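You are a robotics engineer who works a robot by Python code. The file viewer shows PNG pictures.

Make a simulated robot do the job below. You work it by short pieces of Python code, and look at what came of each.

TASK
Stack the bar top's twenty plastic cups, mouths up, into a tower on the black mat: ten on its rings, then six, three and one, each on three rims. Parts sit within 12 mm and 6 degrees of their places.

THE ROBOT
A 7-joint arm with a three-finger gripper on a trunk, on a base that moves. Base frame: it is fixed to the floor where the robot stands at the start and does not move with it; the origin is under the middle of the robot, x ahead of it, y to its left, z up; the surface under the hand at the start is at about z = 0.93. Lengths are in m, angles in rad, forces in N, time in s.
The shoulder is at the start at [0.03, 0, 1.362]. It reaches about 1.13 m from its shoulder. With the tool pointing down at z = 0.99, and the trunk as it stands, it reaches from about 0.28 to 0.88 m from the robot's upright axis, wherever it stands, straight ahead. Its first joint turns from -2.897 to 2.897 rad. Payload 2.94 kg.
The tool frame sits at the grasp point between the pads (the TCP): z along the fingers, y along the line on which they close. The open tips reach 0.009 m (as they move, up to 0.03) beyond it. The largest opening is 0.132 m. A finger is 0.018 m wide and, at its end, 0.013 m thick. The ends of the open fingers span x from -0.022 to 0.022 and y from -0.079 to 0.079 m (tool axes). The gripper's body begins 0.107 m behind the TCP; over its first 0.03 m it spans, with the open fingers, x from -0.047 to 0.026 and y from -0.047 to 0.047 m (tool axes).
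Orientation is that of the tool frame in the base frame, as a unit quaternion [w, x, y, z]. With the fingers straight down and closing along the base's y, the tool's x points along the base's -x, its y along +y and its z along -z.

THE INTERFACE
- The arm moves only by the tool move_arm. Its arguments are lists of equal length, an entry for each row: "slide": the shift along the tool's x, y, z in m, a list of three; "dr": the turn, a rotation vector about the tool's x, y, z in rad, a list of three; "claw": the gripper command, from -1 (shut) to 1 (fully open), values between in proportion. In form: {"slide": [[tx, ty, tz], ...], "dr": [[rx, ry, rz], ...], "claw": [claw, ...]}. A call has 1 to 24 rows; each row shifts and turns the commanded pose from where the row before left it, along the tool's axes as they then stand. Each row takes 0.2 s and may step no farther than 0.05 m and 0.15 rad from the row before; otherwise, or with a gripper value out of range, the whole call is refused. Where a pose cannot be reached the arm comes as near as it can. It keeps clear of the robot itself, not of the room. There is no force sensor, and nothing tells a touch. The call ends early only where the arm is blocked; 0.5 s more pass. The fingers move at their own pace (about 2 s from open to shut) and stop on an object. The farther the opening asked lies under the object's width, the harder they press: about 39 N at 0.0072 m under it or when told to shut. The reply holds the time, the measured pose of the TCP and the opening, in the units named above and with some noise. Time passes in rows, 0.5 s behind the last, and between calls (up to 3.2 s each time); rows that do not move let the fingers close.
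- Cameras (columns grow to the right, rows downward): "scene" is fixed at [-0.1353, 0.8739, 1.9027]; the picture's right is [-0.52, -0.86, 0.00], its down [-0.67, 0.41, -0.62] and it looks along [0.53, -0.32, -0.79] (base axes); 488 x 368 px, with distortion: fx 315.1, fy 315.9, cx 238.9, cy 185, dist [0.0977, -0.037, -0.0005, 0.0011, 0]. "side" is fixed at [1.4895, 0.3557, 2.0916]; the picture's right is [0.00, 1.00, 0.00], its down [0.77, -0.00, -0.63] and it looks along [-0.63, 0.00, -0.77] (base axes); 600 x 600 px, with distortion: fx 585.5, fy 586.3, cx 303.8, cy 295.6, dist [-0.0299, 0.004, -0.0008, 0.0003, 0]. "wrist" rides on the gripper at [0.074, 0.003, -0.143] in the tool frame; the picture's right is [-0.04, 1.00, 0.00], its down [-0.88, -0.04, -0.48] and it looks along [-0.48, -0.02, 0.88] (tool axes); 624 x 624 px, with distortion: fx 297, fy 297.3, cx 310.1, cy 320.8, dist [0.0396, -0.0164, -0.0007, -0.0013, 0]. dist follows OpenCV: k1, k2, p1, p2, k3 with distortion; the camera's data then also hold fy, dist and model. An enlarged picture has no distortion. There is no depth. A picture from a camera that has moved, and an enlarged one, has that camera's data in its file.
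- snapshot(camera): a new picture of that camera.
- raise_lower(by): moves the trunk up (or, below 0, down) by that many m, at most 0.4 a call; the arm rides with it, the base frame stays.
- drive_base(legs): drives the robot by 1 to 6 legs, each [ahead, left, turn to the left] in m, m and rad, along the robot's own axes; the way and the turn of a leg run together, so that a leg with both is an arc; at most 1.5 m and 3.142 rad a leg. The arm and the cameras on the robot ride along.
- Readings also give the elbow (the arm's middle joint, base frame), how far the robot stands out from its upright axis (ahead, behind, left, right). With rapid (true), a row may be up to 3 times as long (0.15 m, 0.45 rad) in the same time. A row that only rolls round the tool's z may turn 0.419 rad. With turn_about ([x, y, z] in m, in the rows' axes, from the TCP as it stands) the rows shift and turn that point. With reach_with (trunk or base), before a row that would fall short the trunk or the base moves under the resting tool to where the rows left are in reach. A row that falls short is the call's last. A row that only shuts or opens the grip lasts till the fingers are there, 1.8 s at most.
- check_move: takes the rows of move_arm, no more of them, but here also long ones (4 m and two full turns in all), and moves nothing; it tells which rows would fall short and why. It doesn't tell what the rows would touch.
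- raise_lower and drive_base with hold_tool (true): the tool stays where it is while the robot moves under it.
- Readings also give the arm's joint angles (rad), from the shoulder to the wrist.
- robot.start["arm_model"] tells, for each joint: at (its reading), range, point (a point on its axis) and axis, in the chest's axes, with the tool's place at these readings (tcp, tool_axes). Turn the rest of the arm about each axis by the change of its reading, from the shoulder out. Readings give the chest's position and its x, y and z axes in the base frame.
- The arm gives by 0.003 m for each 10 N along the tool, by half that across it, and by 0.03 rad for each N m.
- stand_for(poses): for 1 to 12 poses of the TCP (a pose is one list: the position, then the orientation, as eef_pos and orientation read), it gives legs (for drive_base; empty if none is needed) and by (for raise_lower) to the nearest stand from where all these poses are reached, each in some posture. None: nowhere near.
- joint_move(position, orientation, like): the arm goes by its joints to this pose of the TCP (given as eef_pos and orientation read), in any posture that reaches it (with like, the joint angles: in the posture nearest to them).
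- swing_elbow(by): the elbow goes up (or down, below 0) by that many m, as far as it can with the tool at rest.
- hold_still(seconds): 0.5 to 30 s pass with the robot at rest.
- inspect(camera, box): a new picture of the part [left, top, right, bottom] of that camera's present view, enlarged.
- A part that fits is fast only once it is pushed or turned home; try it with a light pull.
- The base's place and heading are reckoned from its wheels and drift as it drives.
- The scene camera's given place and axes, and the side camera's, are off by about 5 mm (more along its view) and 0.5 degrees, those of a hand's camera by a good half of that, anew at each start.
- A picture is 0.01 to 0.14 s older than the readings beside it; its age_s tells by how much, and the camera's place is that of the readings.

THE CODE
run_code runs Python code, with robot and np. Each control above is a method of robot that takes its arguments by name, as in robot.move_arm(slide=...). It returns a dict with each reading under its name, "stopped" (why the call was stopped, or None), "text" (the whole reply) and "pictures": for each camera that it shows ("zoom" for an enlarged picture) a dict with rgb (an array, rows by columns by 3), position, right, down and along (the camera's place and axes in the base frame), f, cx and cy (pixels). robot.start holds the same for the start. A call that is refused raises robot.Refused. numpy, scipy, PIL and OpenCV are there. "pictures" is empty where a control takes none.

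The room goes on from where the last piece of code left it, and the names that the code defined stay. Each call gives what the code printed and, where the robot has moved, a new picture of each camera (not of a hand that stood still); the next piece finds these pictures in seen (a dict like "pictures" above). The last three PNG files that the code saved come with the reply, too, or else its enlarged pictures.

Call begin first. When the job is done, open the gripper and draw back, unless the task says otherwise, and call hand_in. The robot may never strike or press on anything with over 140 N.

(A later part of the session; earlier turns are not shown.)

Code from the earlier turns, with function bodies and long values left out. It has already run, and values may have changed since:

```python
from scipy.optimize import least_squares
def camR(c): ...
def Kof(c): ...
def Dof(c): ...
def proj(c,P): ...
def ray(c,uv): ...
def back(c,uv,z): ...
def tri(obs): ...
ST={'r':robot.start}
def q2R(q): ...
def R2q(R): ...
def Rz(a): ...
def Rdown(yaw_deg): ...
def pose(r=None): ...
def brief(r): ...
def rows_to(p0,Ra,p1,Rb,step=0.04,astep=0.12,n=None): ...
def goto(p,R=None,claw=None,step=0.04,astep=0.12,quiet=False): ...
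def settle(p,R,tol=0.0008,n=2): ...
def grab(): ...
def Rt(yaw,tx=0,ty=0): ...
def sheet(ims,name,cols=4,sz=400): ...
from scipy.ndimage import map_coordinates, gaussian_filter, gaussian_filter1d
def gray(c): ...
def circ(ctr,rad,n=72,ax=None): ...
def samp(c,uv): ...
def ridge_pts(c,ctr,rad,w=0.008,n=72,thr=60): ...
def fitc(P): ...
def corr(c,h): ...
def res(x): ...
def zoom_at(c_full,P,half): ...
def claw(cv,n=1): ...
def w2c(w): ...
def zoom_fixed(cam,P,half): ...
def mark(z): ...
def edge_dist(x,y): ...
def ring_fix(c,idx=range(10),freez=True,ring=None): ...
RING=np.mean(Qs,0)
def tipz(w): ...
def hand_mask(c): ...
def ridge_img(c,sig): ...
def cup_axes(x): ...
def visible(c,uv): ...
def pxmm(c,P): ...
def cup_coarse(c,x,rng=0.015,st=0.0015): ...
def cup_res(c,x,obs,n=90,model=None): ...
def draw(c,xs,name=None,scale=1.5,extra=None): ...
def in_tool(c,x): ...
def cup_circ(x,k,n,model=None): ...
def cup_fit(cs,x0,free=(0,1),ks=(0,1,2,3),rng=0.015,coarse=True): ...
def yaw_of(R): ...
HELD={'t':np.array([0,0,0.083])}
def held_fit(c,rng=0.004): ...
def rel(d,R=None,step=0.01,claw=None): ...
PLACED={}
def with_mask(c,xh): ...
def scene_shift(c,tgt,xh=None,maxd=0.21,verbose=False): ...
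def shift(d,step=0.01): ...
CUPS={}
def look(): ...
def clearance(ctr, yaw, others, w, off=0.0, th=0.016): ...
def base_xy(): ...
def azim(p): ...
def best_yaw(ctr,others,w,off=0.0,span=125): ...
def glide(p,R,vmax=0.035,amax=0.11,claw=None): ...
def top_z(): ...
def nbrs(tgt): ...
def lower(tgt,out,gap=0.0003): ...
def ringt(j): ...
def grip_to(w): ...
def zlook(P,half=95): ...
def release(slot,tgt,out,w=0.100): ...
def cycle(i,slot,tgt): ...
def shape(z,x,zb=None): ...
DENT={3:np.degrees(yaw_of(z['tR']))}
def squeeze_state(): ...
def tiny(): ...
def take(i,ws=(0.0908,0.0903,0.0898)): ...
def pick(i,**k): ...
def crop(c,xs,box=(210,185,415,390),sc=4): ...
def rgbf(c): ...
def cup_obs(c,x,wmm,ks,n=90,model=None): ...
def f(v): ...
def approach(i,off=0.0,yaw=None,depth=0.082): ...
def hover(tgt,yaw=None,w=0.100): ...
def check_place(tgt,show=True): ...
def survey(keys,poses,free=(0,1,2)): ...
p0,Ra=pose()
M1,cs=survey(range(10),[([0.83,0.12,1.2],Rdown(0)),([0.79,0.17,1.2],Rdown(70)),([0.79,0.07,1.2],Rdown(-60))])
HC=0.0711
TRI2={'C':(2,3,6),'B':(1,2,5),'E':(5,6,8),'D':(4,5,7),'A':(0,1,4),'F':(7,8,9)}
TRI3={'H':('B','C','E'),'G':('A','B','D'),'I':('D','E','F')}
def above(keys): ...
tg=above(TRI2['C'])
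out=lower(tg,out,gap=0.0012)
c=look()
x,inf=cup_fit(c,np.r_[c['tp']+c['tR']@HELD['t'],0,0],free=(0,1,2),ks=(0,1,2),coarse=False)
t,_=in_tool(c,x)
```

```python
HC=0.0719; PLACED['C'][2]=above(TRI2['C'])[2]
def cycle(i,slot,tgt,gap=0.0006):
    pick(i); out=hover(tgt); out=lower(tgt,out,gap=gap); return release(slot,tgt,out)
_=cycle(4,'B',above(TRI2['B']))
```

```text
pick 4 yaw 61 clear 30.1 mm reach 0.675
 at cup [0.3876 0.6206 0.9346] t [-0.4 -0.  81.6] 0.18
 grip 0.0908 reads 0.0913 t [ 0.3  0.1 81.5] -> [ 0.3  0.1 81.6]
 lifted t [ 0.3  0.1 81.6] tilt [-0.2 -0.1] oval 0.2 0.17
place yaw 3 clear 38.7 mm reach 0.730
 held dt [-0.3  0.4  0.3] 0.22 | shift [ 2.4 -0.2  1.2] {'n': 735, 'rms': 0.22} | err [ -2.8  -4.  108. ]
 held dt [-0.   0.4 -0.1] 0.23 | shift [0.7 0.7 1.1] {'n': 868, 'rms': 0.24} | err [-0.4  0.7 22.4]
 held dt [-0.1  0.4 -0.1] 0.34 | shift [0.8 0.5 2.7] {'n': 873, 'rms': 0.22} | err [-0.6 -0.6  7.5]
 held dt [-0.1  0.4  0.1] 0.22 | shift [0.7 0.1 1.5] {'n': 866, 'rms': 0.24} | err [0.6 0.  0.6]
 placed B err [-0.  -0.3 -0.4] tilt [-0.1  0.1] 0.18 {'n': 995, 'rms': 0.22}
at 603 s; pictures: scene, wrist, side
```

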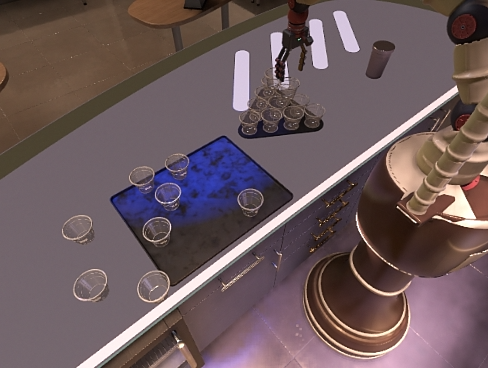

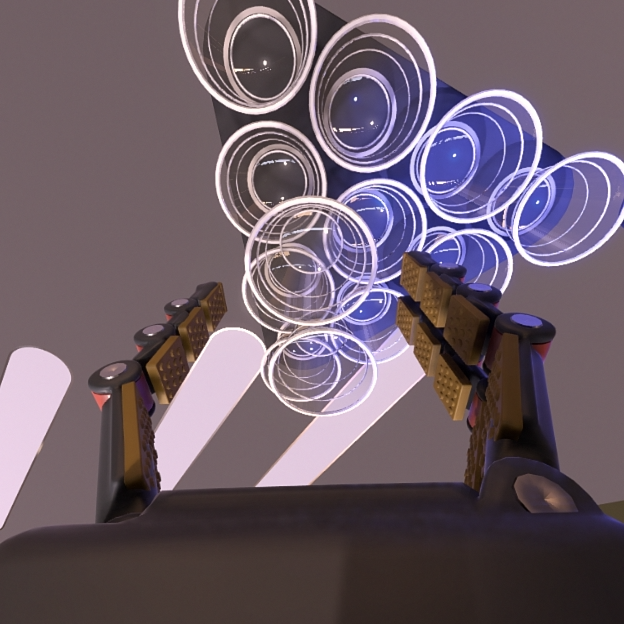

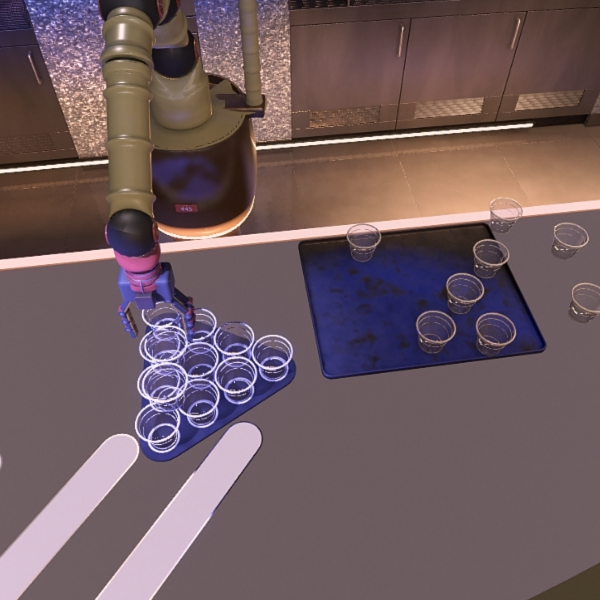

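```python
p0,Ra=pose(); glide([p0[0],p0[1],1.24],Ra); glide([0.58,0.20,1.25],Rdown(15),claw=1.0)
r=robot.drive_base(legs=[[-0.038,0.272,0.0]]); ST['r']=r; print(r['text'])
def relocate(poses):
    A=[];B=[]
    for p,R in poses:
        glide(p,R,claw=1.0); c=look(); top=max(v[2] for v in PLACED.values())
        # coarse: shift of the whole tower
        keys=list(PLACED); I=np.minimum(ridge_img(c,2.0),60); P=np.vstack([cup_circ(np.r_[PLACED[k],0,0],0,36) for k in keys]); best=(-1,0,0)
        for dx in np.arange(-0.024,0.0241,0.0015):
            for dy in np.arange(-0.024,0.0241,0.0015):
                uv=proj(c,P+[dx,dy,0]); v=visible(c,uv); sc=map_coordinates(I,[uv[v,1],uv[v,0]],order=1).mean()
                if sc>best[0]: best=(sc,dx,dy)
        a=[];b=[]
        for k in keys:
            x0=np.r_[PLACED[k]+[best[1],best[2],0],0,0]
            if visible(c,proj(c,cup_circ(x0,0,36))).mean()<0.7: continue
            x,inf=cup_fit(c,x0,free=(0,1,2),ks=(0,1),coarse=False)
            if inf['rms']<0.4: a.append(PLACED[k]); b.append(x[:3])
        print('coarse',np.round(best,4),len(a),'mean',(np.mean(np.array(b)-a,0)*1000).round(1),'sd',(np.std(np.array(b)-a,0)*1000).round(1)); A+=a;B+=b
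    A=np.array(A);B=np.array(B); m=A.mean(0)
    s=least_squares(lambda v:(((A-m)@Rz(v[3]).T+m+v[:3])-B).ravel()*1000,np.zeros(4),loss='cauchy',x_scale=0.001); v=s.x; print('move',v*1000)
    T=lambda P:(P-m)@Rz(v[3]).T+m+v[:3]
    for k in PLACED: PLACED[k]=T(PLACED[k])
    RING[:]=T(RING)
    for k in CUPS: CUPS[k][:2]=T(CUPS[k])[:2]
    return c
c=relocate([([0.80,0.13,1.26],Rdown(-12)),([0.78,0.18,1.26],Rdown(-75))])
```

```text
t: 609.4
eef_pos: [0.5446, 0.4691, 1.2512]
orientation: [0.0, -0.129, 0.992, 0.002]
grip_width: 0.1322
joint angles: [-0.332, 0.031, 0.527, 1.695, 0.003, 0.883, 0.073]
elbow: [0.2102, 0.3526, 1.7487]
trunk travel left (down, up): [-0.423, 0.117]
robot x, y, heading: [0.0329, 0.3028, -0.002]
stands out: [0.577, 0.287, 0.284, 0.27]
chest position: [0.0337, 0.3023, 1.3588]
chest axes: [[1.0, -0.0003, -0.0038], [0.0003, 1.0, -0.0008], [0.0038, 0.0008, 1.0]]
coarse [57.9114  0.003  -0.003 ] 11 mean [ 1.7 -2.7  1.9] sd [0.1 0.1 0.4]
coarse [58.3581  0.0015 -0.003 ] 10 mean [ 0.9 -2.1  1.6] sd [0.1 0.2 0.3]
move [ 1.328  -2.4276  1.7473 -0.1572]
at 617 s; pictures: scene, wrist, side
```

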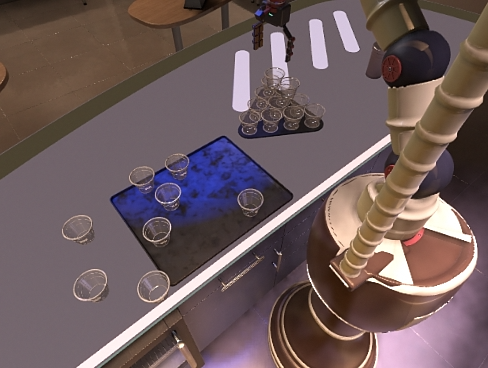

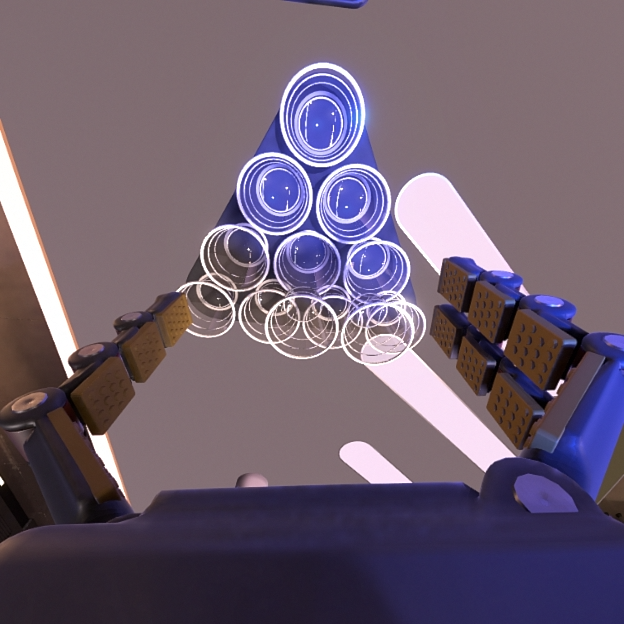

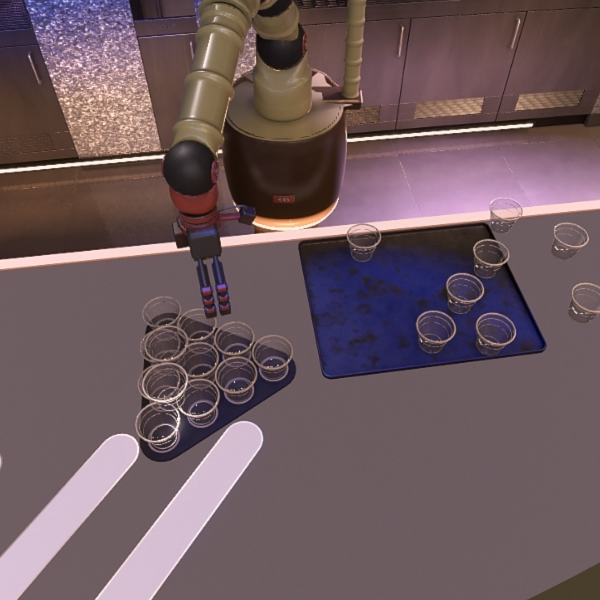

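```python
_=cycle(15,'E',above(TRI2['E']))
_=cycle(12,'D',above(TRI2['D']))
```

```text
pick 15 yaw 28 clear 24.2 mm reach 0.757
 at cup [0.7    0.6621 0.9344] t [ 0.3 -0.5 82.2] 0.18
 grip 0.0908 reads 0.0912 t [ 0.1  0.1 82. ] -> [ 0.1  0.1 82. ]
 lifted t [ 0.2  0.1 82. ] tilt [-0.2  0.1] oval 0.2 0.17
place yaw -77 clear 21.5 mm reach 0.815
 held dt [-0.3 -0.1  0.1] 0.19 | shift [-0.3 -0.6 -0.4] {'n': 688, 'rms': 0.2} | err [  3.3   1.3 105.3]
 held dt [-0.4 -0.1  0.1] 0.2 | shift [0.5 0.4 0.1] {'n': 854, 'rms': 0.23} | err [-0.5  0.1 21.8]
 held dt [-0.4 -0.1  0.1] 0.21 | shift [ 0.9  1.2 -0.9] {'n': 886, 'rms': 0.25} | err [-0.3  0.3  8.7]
 held dt [-0.3 -0.2  0.1] 0.19 | shift [ 0.4  1.3 -0.5] {'n': 893, 'rms': 0.29} | err [0.1 0.4 0.6]
 placed E err [ 0.5 -0.6 -0.3] tilt [-0.   0.1] 0.2 {'n': 1058, 'rms': 0.23}
pick 12 yaw 39 clear 26.1 mm reach 0.709
 at cup [0.5824 0.7502 0.9351] t [ 0.2 -0.3 81.6] 0.19
 grip 0.0908 reads 0.0913 t [ 0.2  0.1 81.6] -> [ 0.1 -0.1 81.7]
 lifted t [ 0.2  0.  81.6] tilt [-0.1  0.1] oval 0.2 0.17
place yaw -17 clear 21.8 mm reach 0.724
 held dt [-0.2 -0.2 -0.1] 0.3 | shift [-0.8  0.8 -0.7] {'n': 773, 'rms': 0.36} | err [ -1.4   1.6 104.2]
 held dt [-0.2 -0.2  0.2] 0.24 | shift [-0.1 -1.1 -0.1] {'n': 934, 'rms': 0.24} | err [ 0.3 -0.6 21.9]
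 held dt [-0.3 -0.2  0.5] 0.22 | shift [ 0.1 -0.8 -0.3] {'n': 945, 'rms': 0.37} | err [-0.5  0.1  7.8]
 held dt [-0.2 -0.3  0.4] 0.21 | shift [ 0.1 -1.6 -0.5] {'n': 944, 'rms': 0.43} | err [-0.  -0.8  0.9]
 placed D err [-0.  -0.1 -0.5] tilt [-0.  0.] 0.21 {'n': 1181, 'rms': 0.36}
at 691 s; pictures: scene, wrist, side
```

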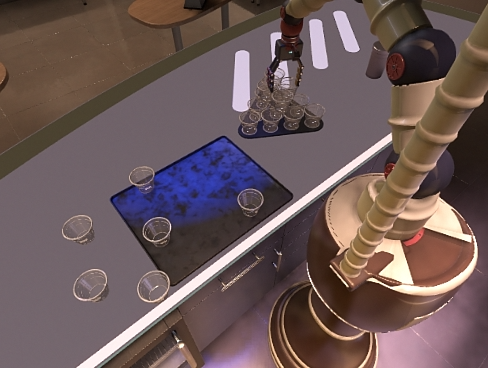

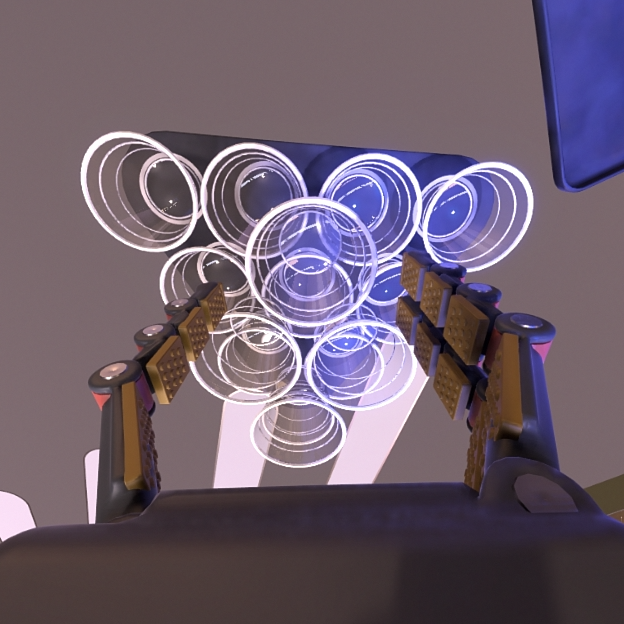

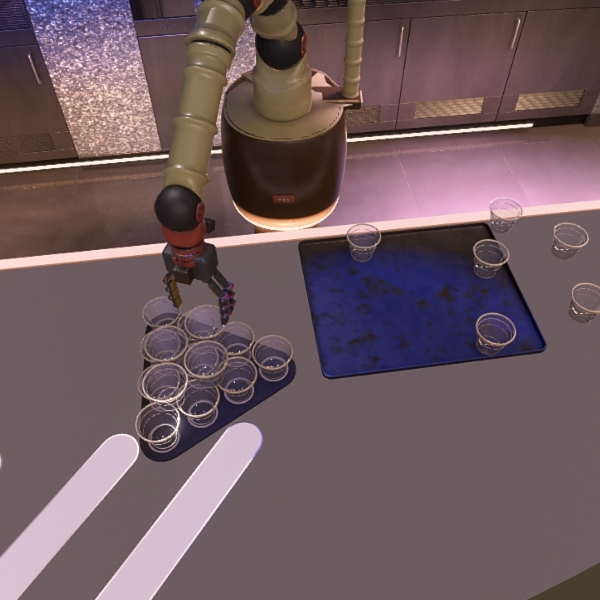

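```python
_=cycle(16,'A',above(TRI2['A']))
CUPS[8][:2]+=[0.0,0.007]
_=cycle(8,'F',above(TRI2['F']))
```

```text
pick 16 yaw 36 clear 138.2 mm reach 0.837
 at cup [0.7058 0.8008 0.9371] t [-1.  -0.3 82.1] 0.19
 grip 0.0908 reads 0.0911 t [-0.7  0.3 81.6] -> [-0.6  0.3 81.6]
 lifted t [-0.6  0.4 81.6] tilt [0.  0.3] oval 0.2 0.18
place yaw 44 clear 22.0 mm reach 0.713
 held dt [-0.  -0.1 -0.1] 0.23 | shift [ 0.9  0.7 -0.3] {'n': 691, 'rms': 0.39} | err [ -4.2  -0.5 106.9]
 held dt [-0.  -0.2 -0.1] 0.2 | shift [0.4 0.9 0.3] {'n': 842, 'rms': 0.37} | err [ 0.9  0.  21.8]
 held dt [-0.1 -0.2 -0.1] 0.19 | shift [ 0.9 -0.1 -1.6] {'n': 825, 'rms': 0.54} | err [-0.1  0.1  8.4]
 held dt [-0.  -0.1 -0. ] 0.19 | shift [-0.2  1.3 -0.8] {'n': 778, 'rms': 0.38} | err [-0.3 -0.6  0.3]
 placed A err [ 0.1  0.2 -0.2] tilt [-0.  -0.1] 0.18 {'n': 1124, 'rms': 0.38}
pick 8 yaw 51 clear 55.0 mm reach 0.689
 at cup [0.4653 0.8408 0.9359] t [ 0.5 -0.2 82.8] 0.18
 grip 0.0908 reads 0.0913 t [ 0.   0.3 82.3] -> [ 0.   0.3 82.2]
 lifted t [ 0.   0.3 82.3] tilt [0.1 0.2] oval 0.2 0.17
place yaw -77 clear 21.5 mm reach 0.748
 held dt [-0.2  0.1 -0.4] 0.39 | shift [-0.7  0.2 -0.2] {'n': 827, 'rms': 0.39} | err [  1.2   1.4 104.2]
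 held dt [-0.2  0.1 -0.2] 0.29 | shift [-1.2 -0.1 -1. ] {'n': 854, 'rms': 0.44} | err [ 0.7 -0.7 21.9]
 held dt [-0.3  0.1  0. ] 0.23 | shift [ 0.2  1.9 -0.3] {'n': 825, 'rms': 0.34} | err [-0.6 -0.   8. ]
 held dt [-0.   0.2 -0.2] 0.31 | shift [-1.2  0.3  0.6] {'n': 785, 'rms': 0.41} | err [-0.4  0.1  1. ]
 placed F err [-0.7  0.3 -0.6] tilt [-0.2  0. ] 0.19 {'n': 1219, 'rms': 0.36}
at 768 s; pictures: scene, wrist, side
```

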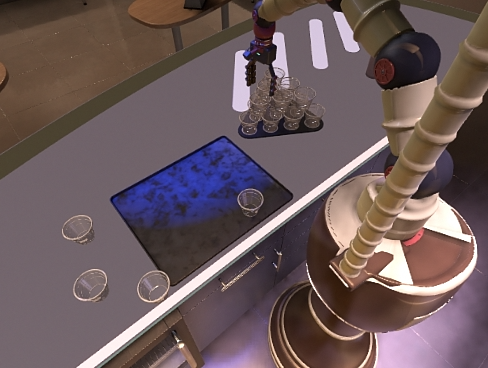

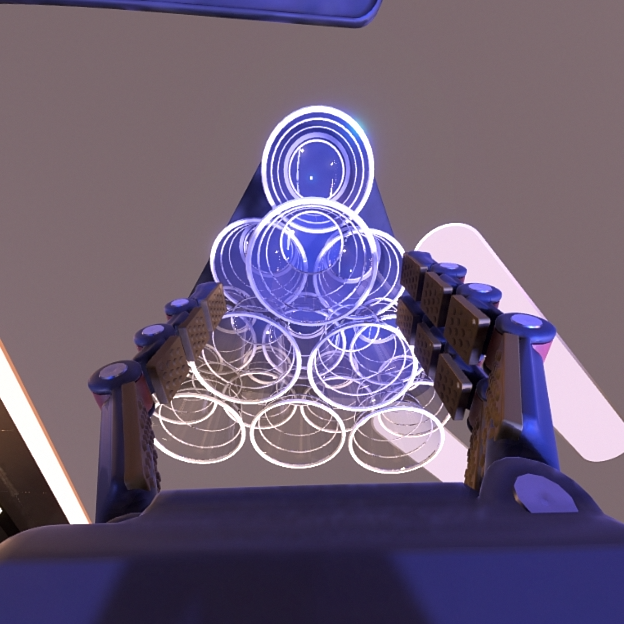

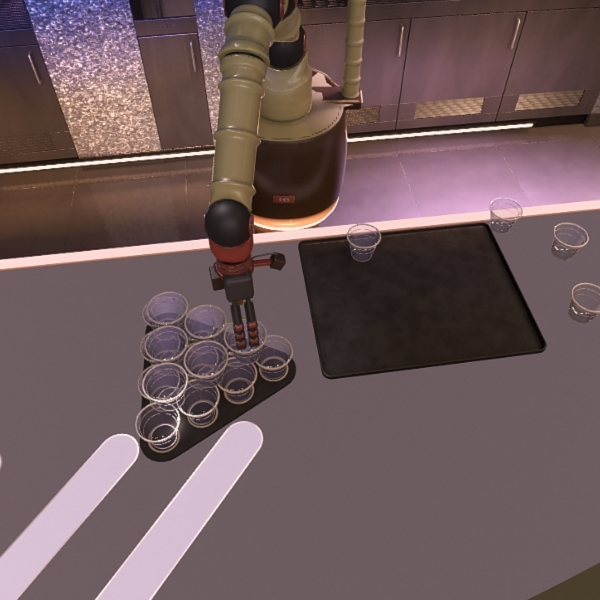

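```python
p0,Ra=pose(); glide([p0[0],p0[1],1.24],Ra)
M2,cs=survey(list(TRI2),[([0.79,0.16,1.26],Rdown(-60)),([0.82,0.12,1.26],Rdown(0))])
for k in TRI2: PLACED[k][:2]=M2[k][:2]; print(k,((PLACED[k]-above(TRI2[k]))*1000).round(1))
glide([0.60,0.55,1.26],Rdown(25)); glide([0.44,0.96,1.22],Rdown(60)); c=look()
for i in (17,18,19):
    x,inf=cup_fit(c,np.r_[CUPS[i][:2]+[0.002,0.012],0.9315],free=(0,1,2),rng=0.024); print(i,CUPS[i],x[:3],inf)
    if inf['rms']<0.5 and inf['n'][0]>50: CUPS[i][:2]=x[:2]
_=draw(c,[CUPS[i] for i in (17,18,19)],'a.png')
```

```text
view shift [-0.4 -0.7 -0.6] 6
view shift [ 0.   1.8 -0.7] 6
C 2 [ 0.  -0.1  0.1] [0.2 0.1 0.3] [0. 0.]
B 2 [-0.1 -0.  -0.2] [0.1 0.  0.2] [0. 0.]
E 2 [-0.1 -0.   0. ] [0. 0. 0.] [0. 0.]
D 2 [0.1 0.1 0.1] [0. 0. 0.] [0. 0.]
A 2 [0.2 0.1 0.1] [0.1 0.1 0.2] [0. 0.]
F 2 [ 0.   0.1 -0.1] [0.1 0.1 0. ] [0. 0.]
C [-0.6 -0.6  0. ]
B [-0.1 -0.3  0. ]
E [ 0.3 -0.6  0. ]
D [ 0.1 -0.   0. ]
A [0.3 0.3 0. ]
F [-0.7  0.4  0. ]
17 [0.3033 0.9043 0.9315] [0.2957 0.919  0.9329] {'n': [86, 49, 59, 69], 'rms': 0.21, 'sc': 45}
18 [0.403  1.0546 0.9315] [0.3972 1.0697 0.9323] {'n': [90, 40, 43, 49], 'rms': 0.21, 'sc': 54}
19 [0.6094 1.0385 0.9315] [0.611  1.0542 0.9325] {'n': [87, 37, 44, 41], 'rms': 0.38, 'sc': 52}
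at 784 s; pictures: scene, wrist, side, a.png
```

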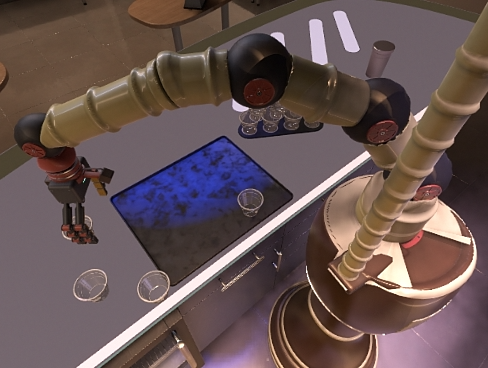

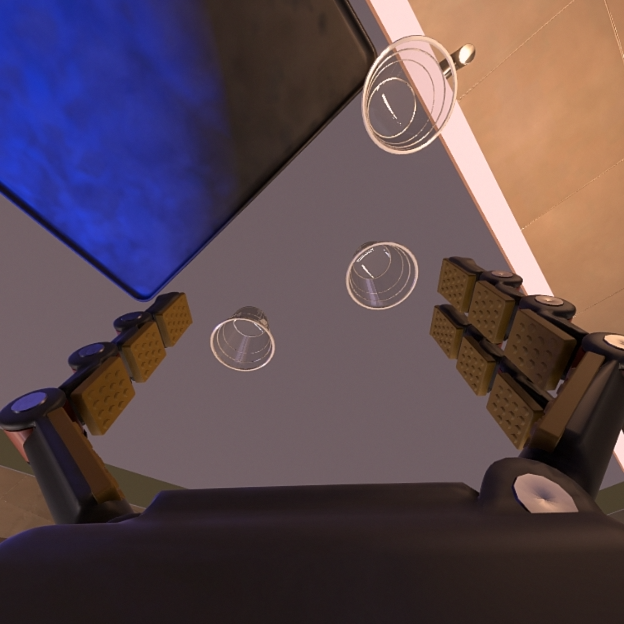

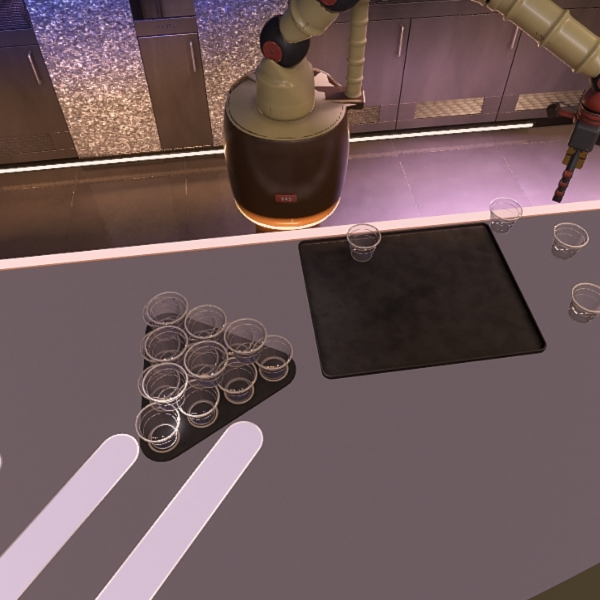

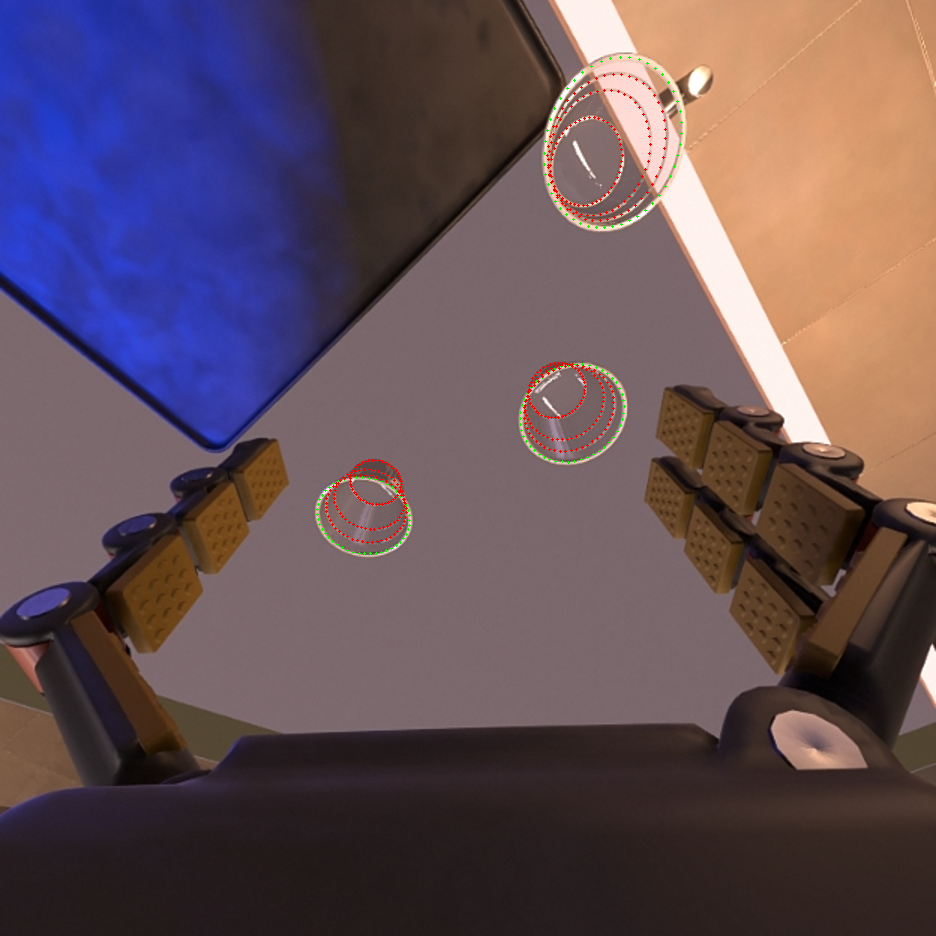

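```python
for i in (17,18,19): CUPS[i][2]=0.932
pick(17)
tg=above(TRI3['H']); out=hover(tg); out=lower(tg,out,gap=0.0006); _=release('H',tg,out)
print(ST['r']['trunk travel left (down, up)'])
```

```text
pick 17 yaw 67 clear 124.4 mm reach 0.670
 at cup [0.2957 0.9188 0.9318] t [-0.4  0.4 82.7] 0.19
 grip 0.0908 reads 0.091 t [ 0.6  0.6 82.5] -> [ 0.6  0.7 82.6]
 lifted t [ 0.6  0.7 82.6] tilt [-0.  -0.3] oval 0.2 0.18
place yaw -14 clear 1000.0 mm reach 0.833
 held dt [-0.9 -0.5  0.7] 0.4 | shift [-0.3 -1.  -0.5] {'n': 599, 'rms': 0.23} | err [-0.8 -0.7 31.3]
 held dt [-0.8 -0.5  0.6] 0.34 | shift [0.4 0.3 0.5] {'n': 551, 'rms': 0.2} | err [-0.2 -0.7  7.8]
 held dt [-0.8 -0.5  0.5] 0.32 | shift [ 0.6  0.4 -0.3] {'n': 536, 'rms': 0.2} | err [0.6 0.2 1.1]
 placed H err [ 0.2 -0.7 -0.2] tilt [0.1 0. ] 0.32 {'n': 669, 'rms': 0.24}
[-0.423, 0.117]
at 819 s; pictures: scene, wrist, side
```

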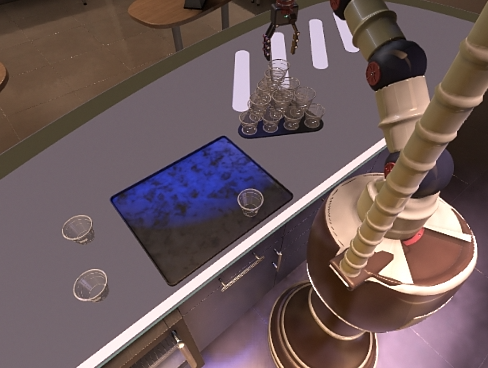

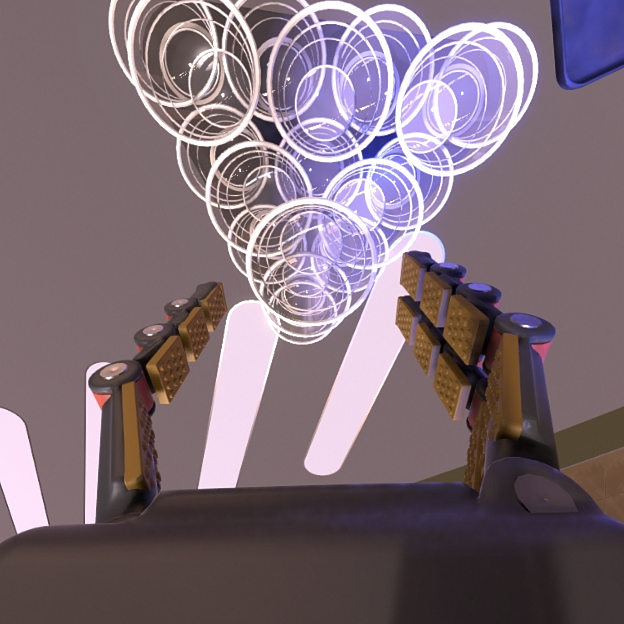

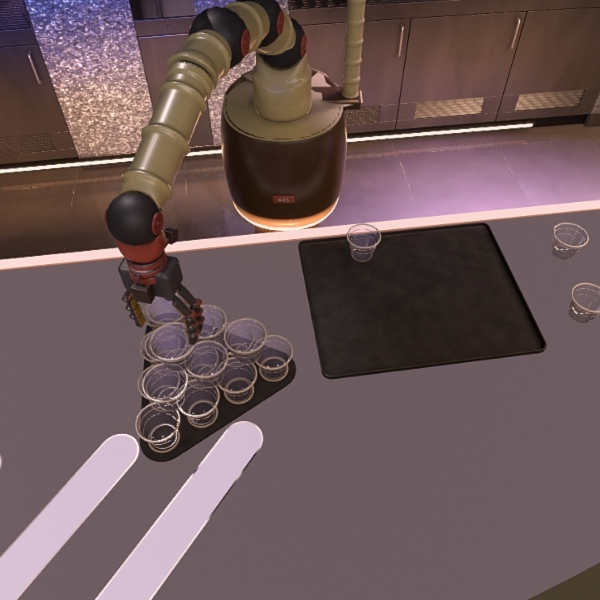

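```python
_=cycle(18,'G',above(TRI3['G']))
```

```text
pick 18 yaw 65 clear 101.7 mm reach 0.849
 at cup [0.3974 1.0686 0.9302] t [-0.5 -0.5 82.1] 0.18
 grip 0.0908 reads 0.0908 t [-0.3  0.1 81.8] -> [-0.3  0.1 81.9]
 lifted t [-0.3  0.1 81.8] tilt [-0.4  0.2] oval -0.0 0.17
place yaw -16 clear 22.6 mm reach 0.744
 held dt [ 0.3  0.1 -0.5] 0.22 | shift [ 0.5 -1.1  1.2] {'n': 380, 'rms': 0.22} | err [  2.5  -0.9 107.3]
 held dt [ 0.3  0.1 -0.8] 0.21 | shift [-0.2 -0.3  0.6] {'n': 496, 'rms': 0.25} | err [ 0.2  0.7 22.3]
 held dt [ 0.4  0.2 -0.7] 0.22 | shift [ 1.3  0.4 -1.3] {'n': 509, 'rms': 0.27} | err [ 0.3 -0.5  8.3]
 held dt [ 0.3  0.2 -0.8] 0.21 | shift [0.8 0.5 0.4] {'n': 503, 'rms': 0.25} | err [ 0.2  0.1 -0.2]
 placed G err [-0.6  0.3 -0.4] tilt [-0.1  0.1] 0.2 {'n': 589, 'rms': 0.25}
at 864 s; pictures: scene, wrist, side
```

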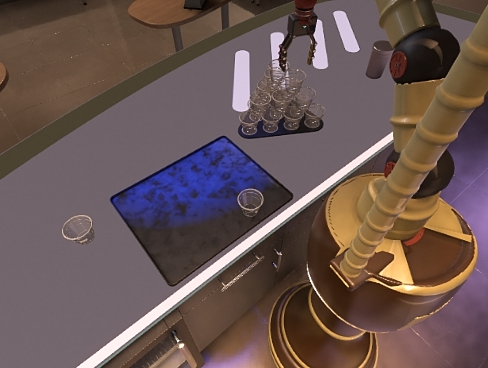

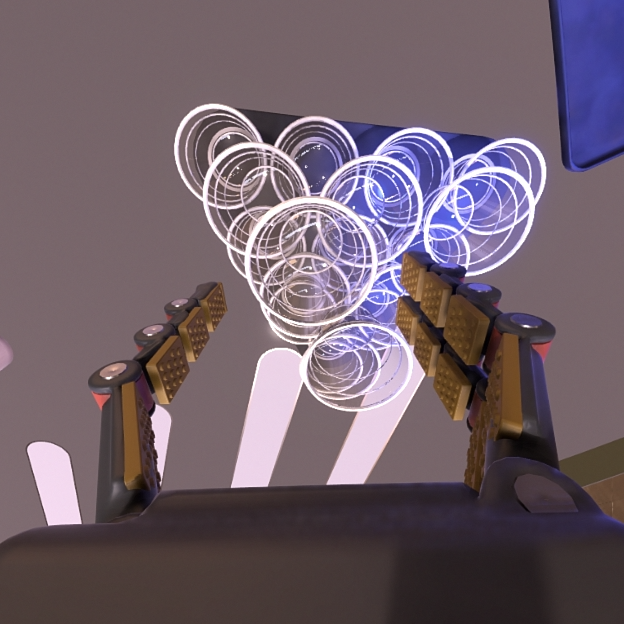

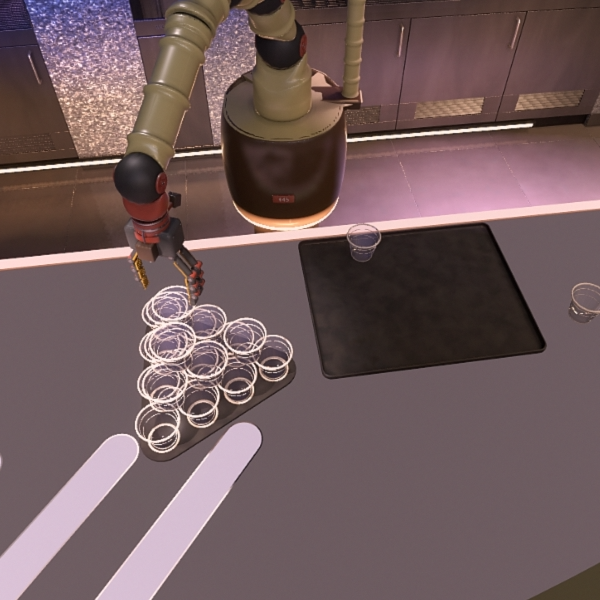

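```python
p0,Ra=pose(); glide([p0[0],p0[1],1.28],Ra); glide([0.60,0.38,1.28],Rdown(5),claw=1.0)
r=robot.drive_base(legs=[[-0.023,0.147,0.0]]); ST['r']=r; print(r['text'])
c=relocate([([0.76,0.16,1.28],Rdown(-20)),([0.76,0.20,1.28],Rdown(-75))])
```

```text
t: 870.4
eef_pos: [0.5793, 0.5258, 1.2812]
orientation: [0.002, -0.039, 0.999, 0.002]
grip_width: 0.1322
joint angles: [-0.14, 0.093, 0.464, 1.607, 0.005, 0.969, 0.056]
elbow: [0.2083, 0.4726, 1.7505]
trunk travel left (down, up): [-0.423, 0.117]
robot x, y, heading: [0.0036, 0.4481, 0.001]
stands out: [0.626, 0.282, 0.286, 0.27]
chest position: [0.0132, 0.451, 1.358]
chest axes: [[1.0, -0.0026, -0.0042], [0.0026, 1.0, -0.0018], [0.0042, 0.0018, 1.0]]
coarse [53.855  0.     0.   ] 13 mean [-0.3 -0.2  0.2] sd [0.3 0.2 0.6]
coarse [57.7431  0.     -0.0015] 16 mean [-0.7 -0.9  1.3] sd [0.4 0.3 0.9]
move [-0.5247 -0.5936  0.8281 -0.811 ]
at 878 s; pictures: scene, wrist, side
```

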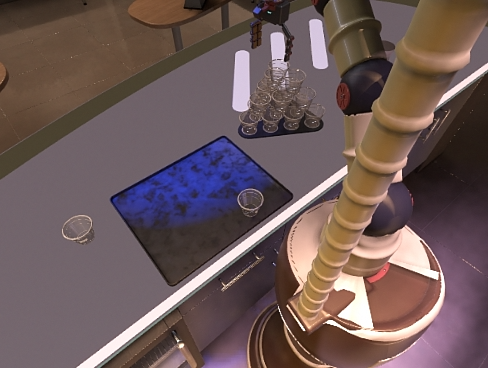

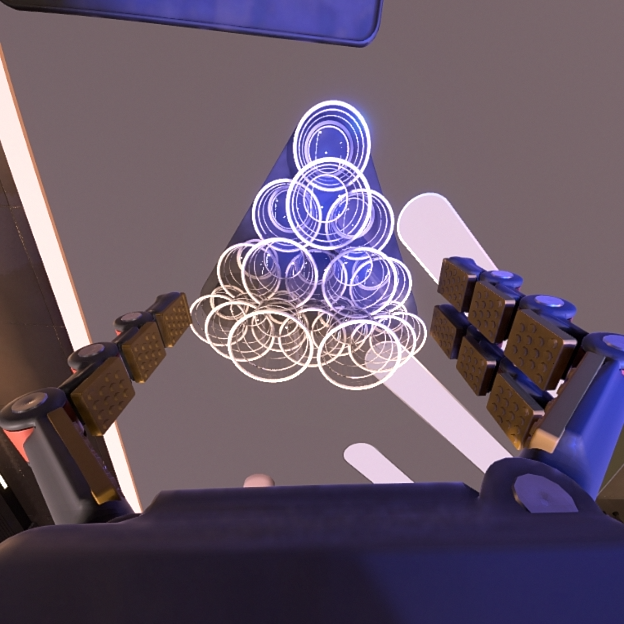

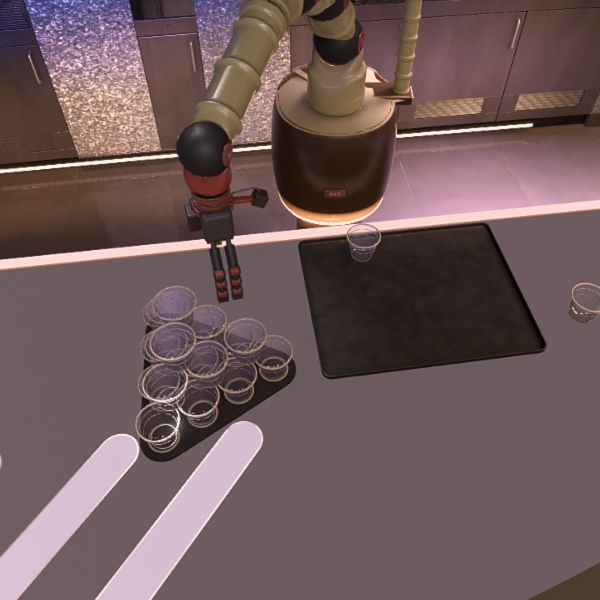

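```python
_=cycle(19,'I',above(TRI3['I']),gap=0.0008)
```

```text
pick 19 yaw 45 clear 499.2 mm reach 0.858
 at cup [0.6116 1.0536 0.9304] t [-1.3 -0.  82.6] 0.19
 grip 0.0908 reads 0.0914 t [-1.5 -0.2 82.7] -> [-1.5 -0.2 82.7]
 lifted t [-1.6 -0.2 82.9] tilt [-0.1  0.2] oval 0.2 0.18
place yaw -76 clear 22.6 mm reach 0.826
 held dt [ 0.8 -0.2 -0.9] 0.37 | shift [-0.  -0.3 -0.2] {'n': 300, 'rms': 0.23} | err [ -1.7   0.6 104. ]
 held dt [ 0.4 -0.  -0.7] 0.25 | shift [-0.5  0.1 -1.1] {'n': 517, 'rms': 0.19} | err [-0.9  0.1 22. ]
 held dt [ 0.6  0.1 -1. ] 0.33 | shift [ 0.  -0.5 -1.3] {'n': 558, 'rms': 0.19} | err [ 0.8 -0.3  7.5]
 held dt [ 0.4 -0.  -0.5] 0.27 | shift [ 0.8 -0.4 -2.3] {'n': 566, 'rms': 0.19} | err [-0.   0.1  1.1]
 placed I err [-0.3  0.1 -0.2] tilt [-0.3 -0.1] 0.2 {'n': 648, 'rms': 0.36}
at 921 s; pictures: scene, wrist, side
```

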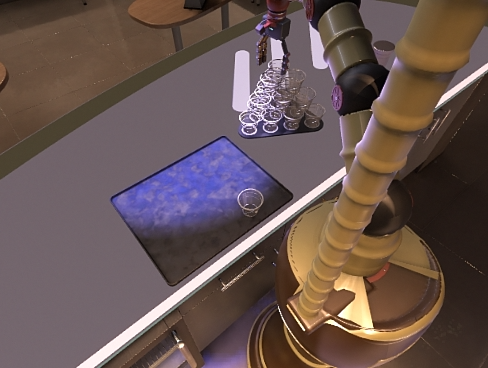

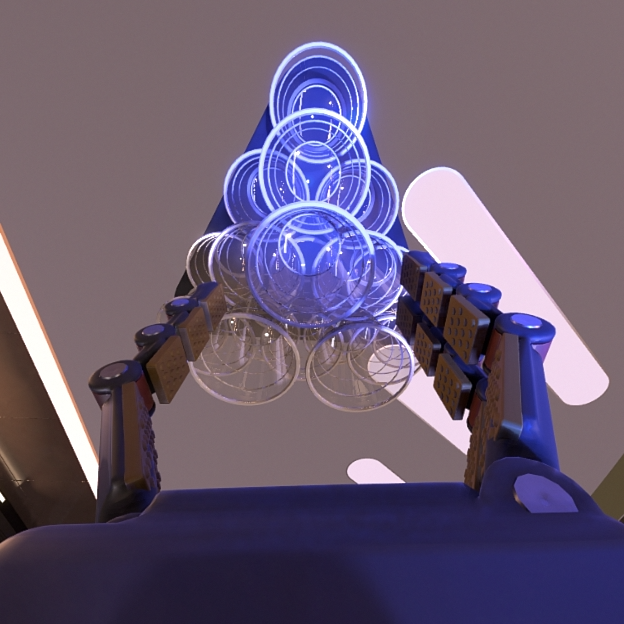

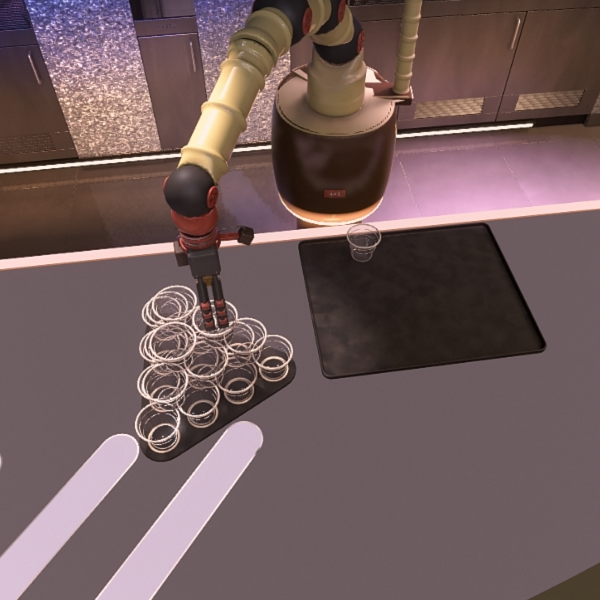

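```python
p0,Ra=pose(); glide([p0[0],p0[1],1.30],Ra); glide([0.62,0.33,1.26],Rdown(-15),claw=1.0)
r=robot.raise_lower(by=0.08); ST['r']=r; brief(r)
M3,cs=survey(list(TRI3),[([0.78,0.13,1.33],Rdown(-20)),([0.77,0.17,1.33],Rdown(-75))])
for k in TRI3: PLACED[k][:2]=M3[k][:2]; print(k,((PLACED[k]-above(TRI3[k]))*1000).round(1))
TOP=above(('G','H','I')); print(TOP)
p0,Ra=pose(); sl,dr=rows_to(p0,Ra,TOP+[0,0,0.12],Rdown(-22),n=2); print(robot.check_move(slide=sl,dr=dr,claw=[1,1])['text'])
DENTED={'on':True,'az':np.radians(DENT[3]-90),'s':0.957}
cup_circ0=cup_circ
def cup_circ(x,k,n,model=None):
    P=cup_circ0(x,k,n,model)
    if DENTED['on'] and model is None and all(np.linalg.norm(x[:3]-v)>0.04 for kk,v in PLACED.items() if kk!='T'):
        u=np.array([np.cos(DENTED['az']),np.sin(DENTED['az']),0]); m=P.mean(0); P=P-np.outer((P-m)@u,u)*(1-DENTED['s'])
    return P
print(DENT,CUPS)
glide([0.60,0.36,1.31],Rdown(5))
x=approach(3,yaw=DENT[3]-90)
c=look(); xh,t,inf=held_fit(c); print(t*1000,xh,inf)
sheet([crop(c,[xh])],'a.png',1,700)
```

```text
t 927.4 p [0.619  0.3282 1.3369] rot [ -0.11   0.11 -15.06] w 0.1321 stop None q [ 0.2   0.23  0.44  1.5  -0.    0.98  0.06]
view shift [-0.7 -0.2 -0. ] 3
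view shift [-1.6  0.3 -2.2] 3
H 2 [ 0.1 -0.1 -0.3] [0.1 0.1 0.3] [0. 0.]
G 2 [ 0.1  0.2 -0.2] [0.1 0.  0.2] [0. 0.]
I 2 [-0.1 -0.2  0.4] [0.  0.2 0.4] [0. 0.]
H [ 0.3 -0.8  0. ]
G [-0.4  0.6 -0. ]
I [-0.4 -0.1  0. ]
[0.789  0.1195 1.1567]
every row is in reach
{3: np.float64(143.12207175787975)} {3: array([0.4034, 0.5141, 0.9355])}
pick 3 yaw 53 clear 1000.0 mm reach 0.405
 at cup [0.4049 0.5157 0.9354] t [-0.7 -0.6 82.6] 0.35
[-0.1399 -0.6044 81.5682] [ 0.4044  0.5151  0.9365  0.0042 -0.0072  0.0007  0.9218] {'n': [90, 65, 59, 74], 'rms': 0.18, 'sc': 52}
at 947 s; pictures: scene, wrist, side, a.png
```

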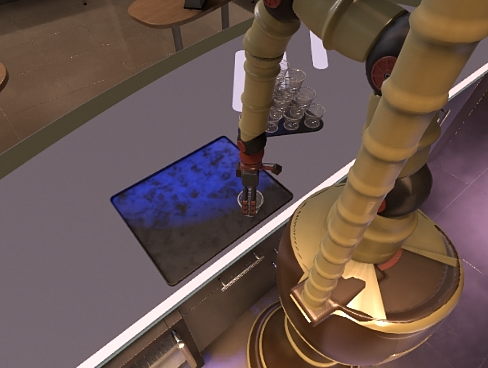

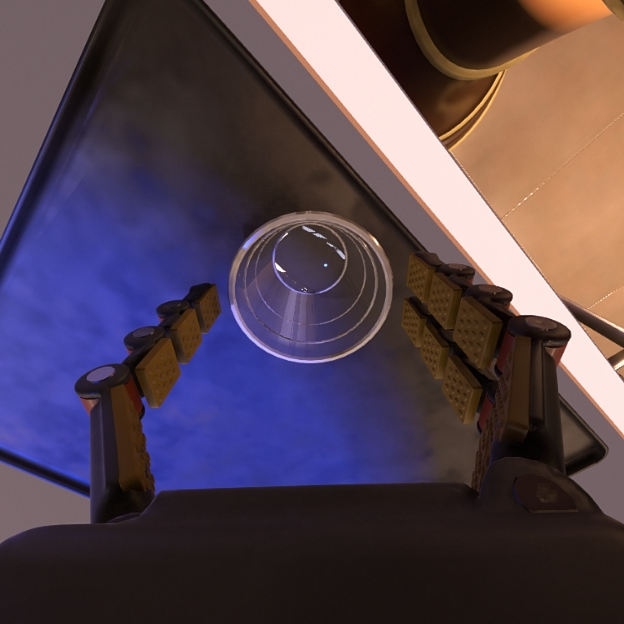

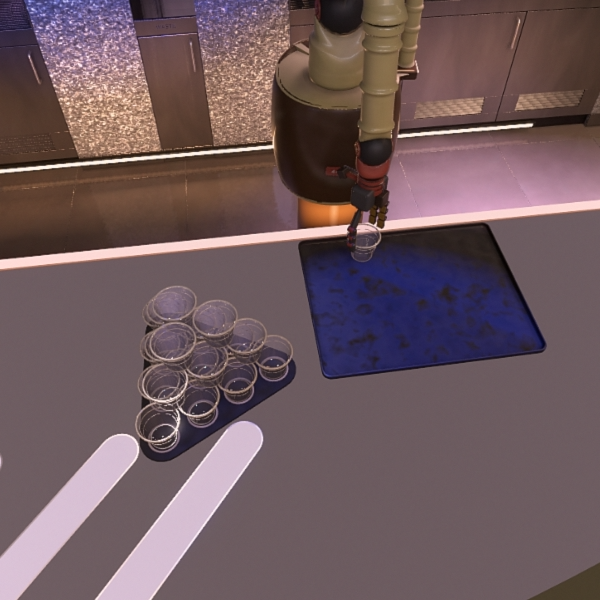

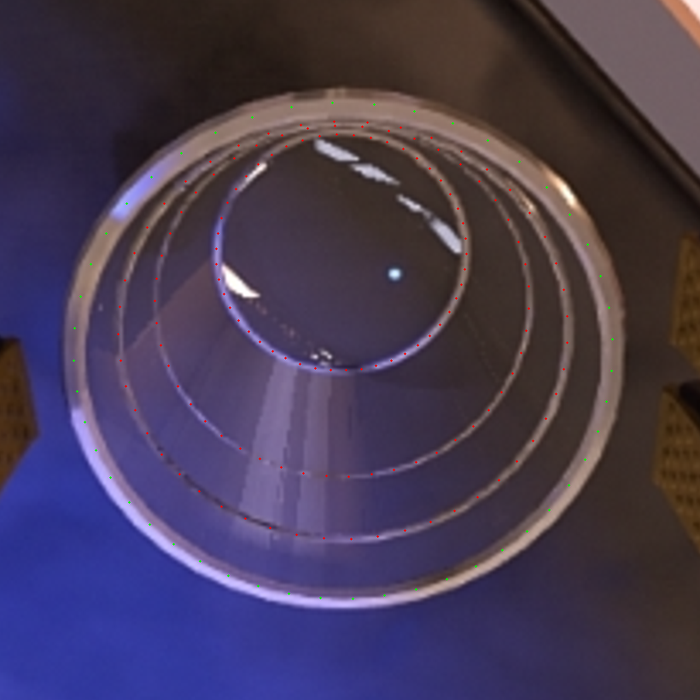

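```python
DENTED['on']=False
z,xh,t,inf=squeeze_state(); print(t*1000,xh,inf); print(shape(z,xh)); print(shape(z,xh,0.9355)); tiny()
```

```text
[-1.0043 -0.4051 84.5695] [ 0.4049  0.516   0.9335 -0.0031 -0.0007 -0.0002  0.9218] {'n': [90, 68, 65, 72], 'rms': 0.18, 'sc': 54}
k0 c(-0.0 0.1) dr 0.02 c2 -0.24 s2 -0.04
k1 c(-0.1 0.2) dr -0.11 c2 -0.14 s2 0.12
k2 c(0.1 0.1) dr -0.05 c2 -0.27 s2 -0.07
k3 c(0.1 0.1) dr -0.10 c2 -0.28 s2 -0.03
k0 c(-0.6 -0.6) dr -0.56 c2 -0.24 s2 -0.04
k1 c(-0.6 -0.4) dr -0.59 c2 -0.14 s2 0.12
k2 c(-0.4 -0.4) dr -0.44 c2 -0.26 s2 -0.07
k3 c(-0.3 -0.4) dr -0.35 c2 -0.27 s2 -0.03
at 947 s; pictures: scene, wrist, side, t.png
```

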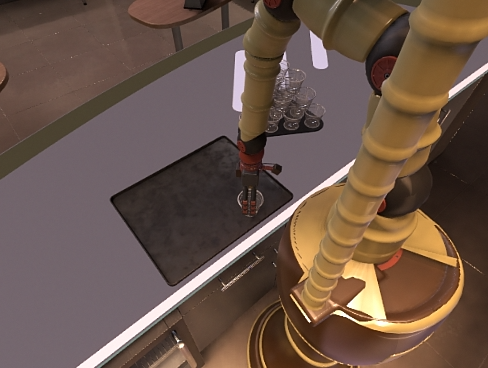

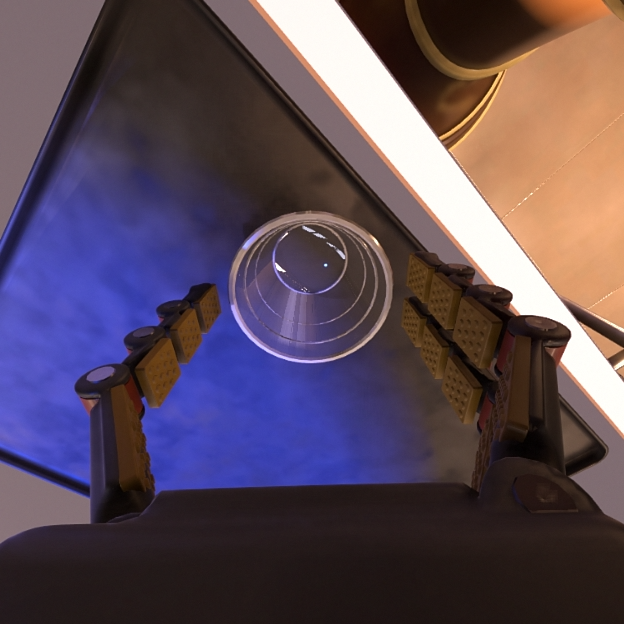

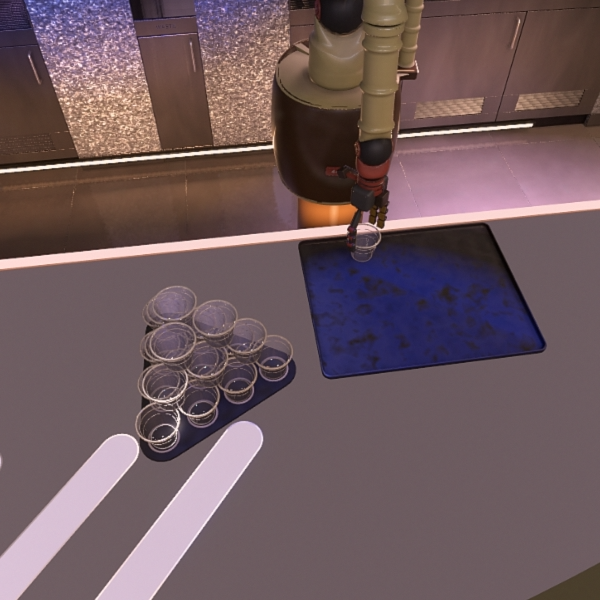

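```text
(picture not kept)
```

```python
DENTED.update(on=True,s=0.981)
look0=look
def look():
    c=look0()
    if DENTED.get('follow'): DENTED['az']=yaw_of(c['tR'])
    return c
DENTED['follow']=True
c=look(); xh,t,inf=held_fit(c); print(t*1000,xh,inf); HELD['t']=t
take(3)
out=hover(TOP); out=lower(TOP,out,gap=0.0009)
```

```text
[-0.4888 -0.6094 83.2537] [ 0.4047  0.5155  0.9348 -0.0012 -0.0036  0.0002  0.9218] {'n': [88, 63, 58, 69], 'rms': 0.17, 'sc': 53}
 grip 0.0908 reads 0.0909 t [ 0.3 -0.4 83.6] -> [ 0.3 -0.3 83.6]
 lifted t [ 0.3 -0.3 83.6] tilt [-0.2 -0.1] oval 0.3 0.18
place yaw -23 clear 1000.0 mm reach 0.851
 held dt [-0.1  0.1 -0. ] 0.35 | shift [ 1.7  0.7 -1.1] {'n': 187, 'rms': 0.25} | err [ 1.3 -1.2 32.5]
 held dt [-0.3 -0.2  0.3] 0.4 | shift [ 0.1  2.  -1.1] {'n': 179, 'rms': 0.25} | err [-0.8  0.1  9.4]
 held dt [-0.2  0.  -0. ] 0.4 | shift [ 0.2 -0.7 -2. ] {'n': 182, 'rms': 0.24} | err [-0.3  0.5  0.5]
at 969 s; pictures: scene, wrist, side
```

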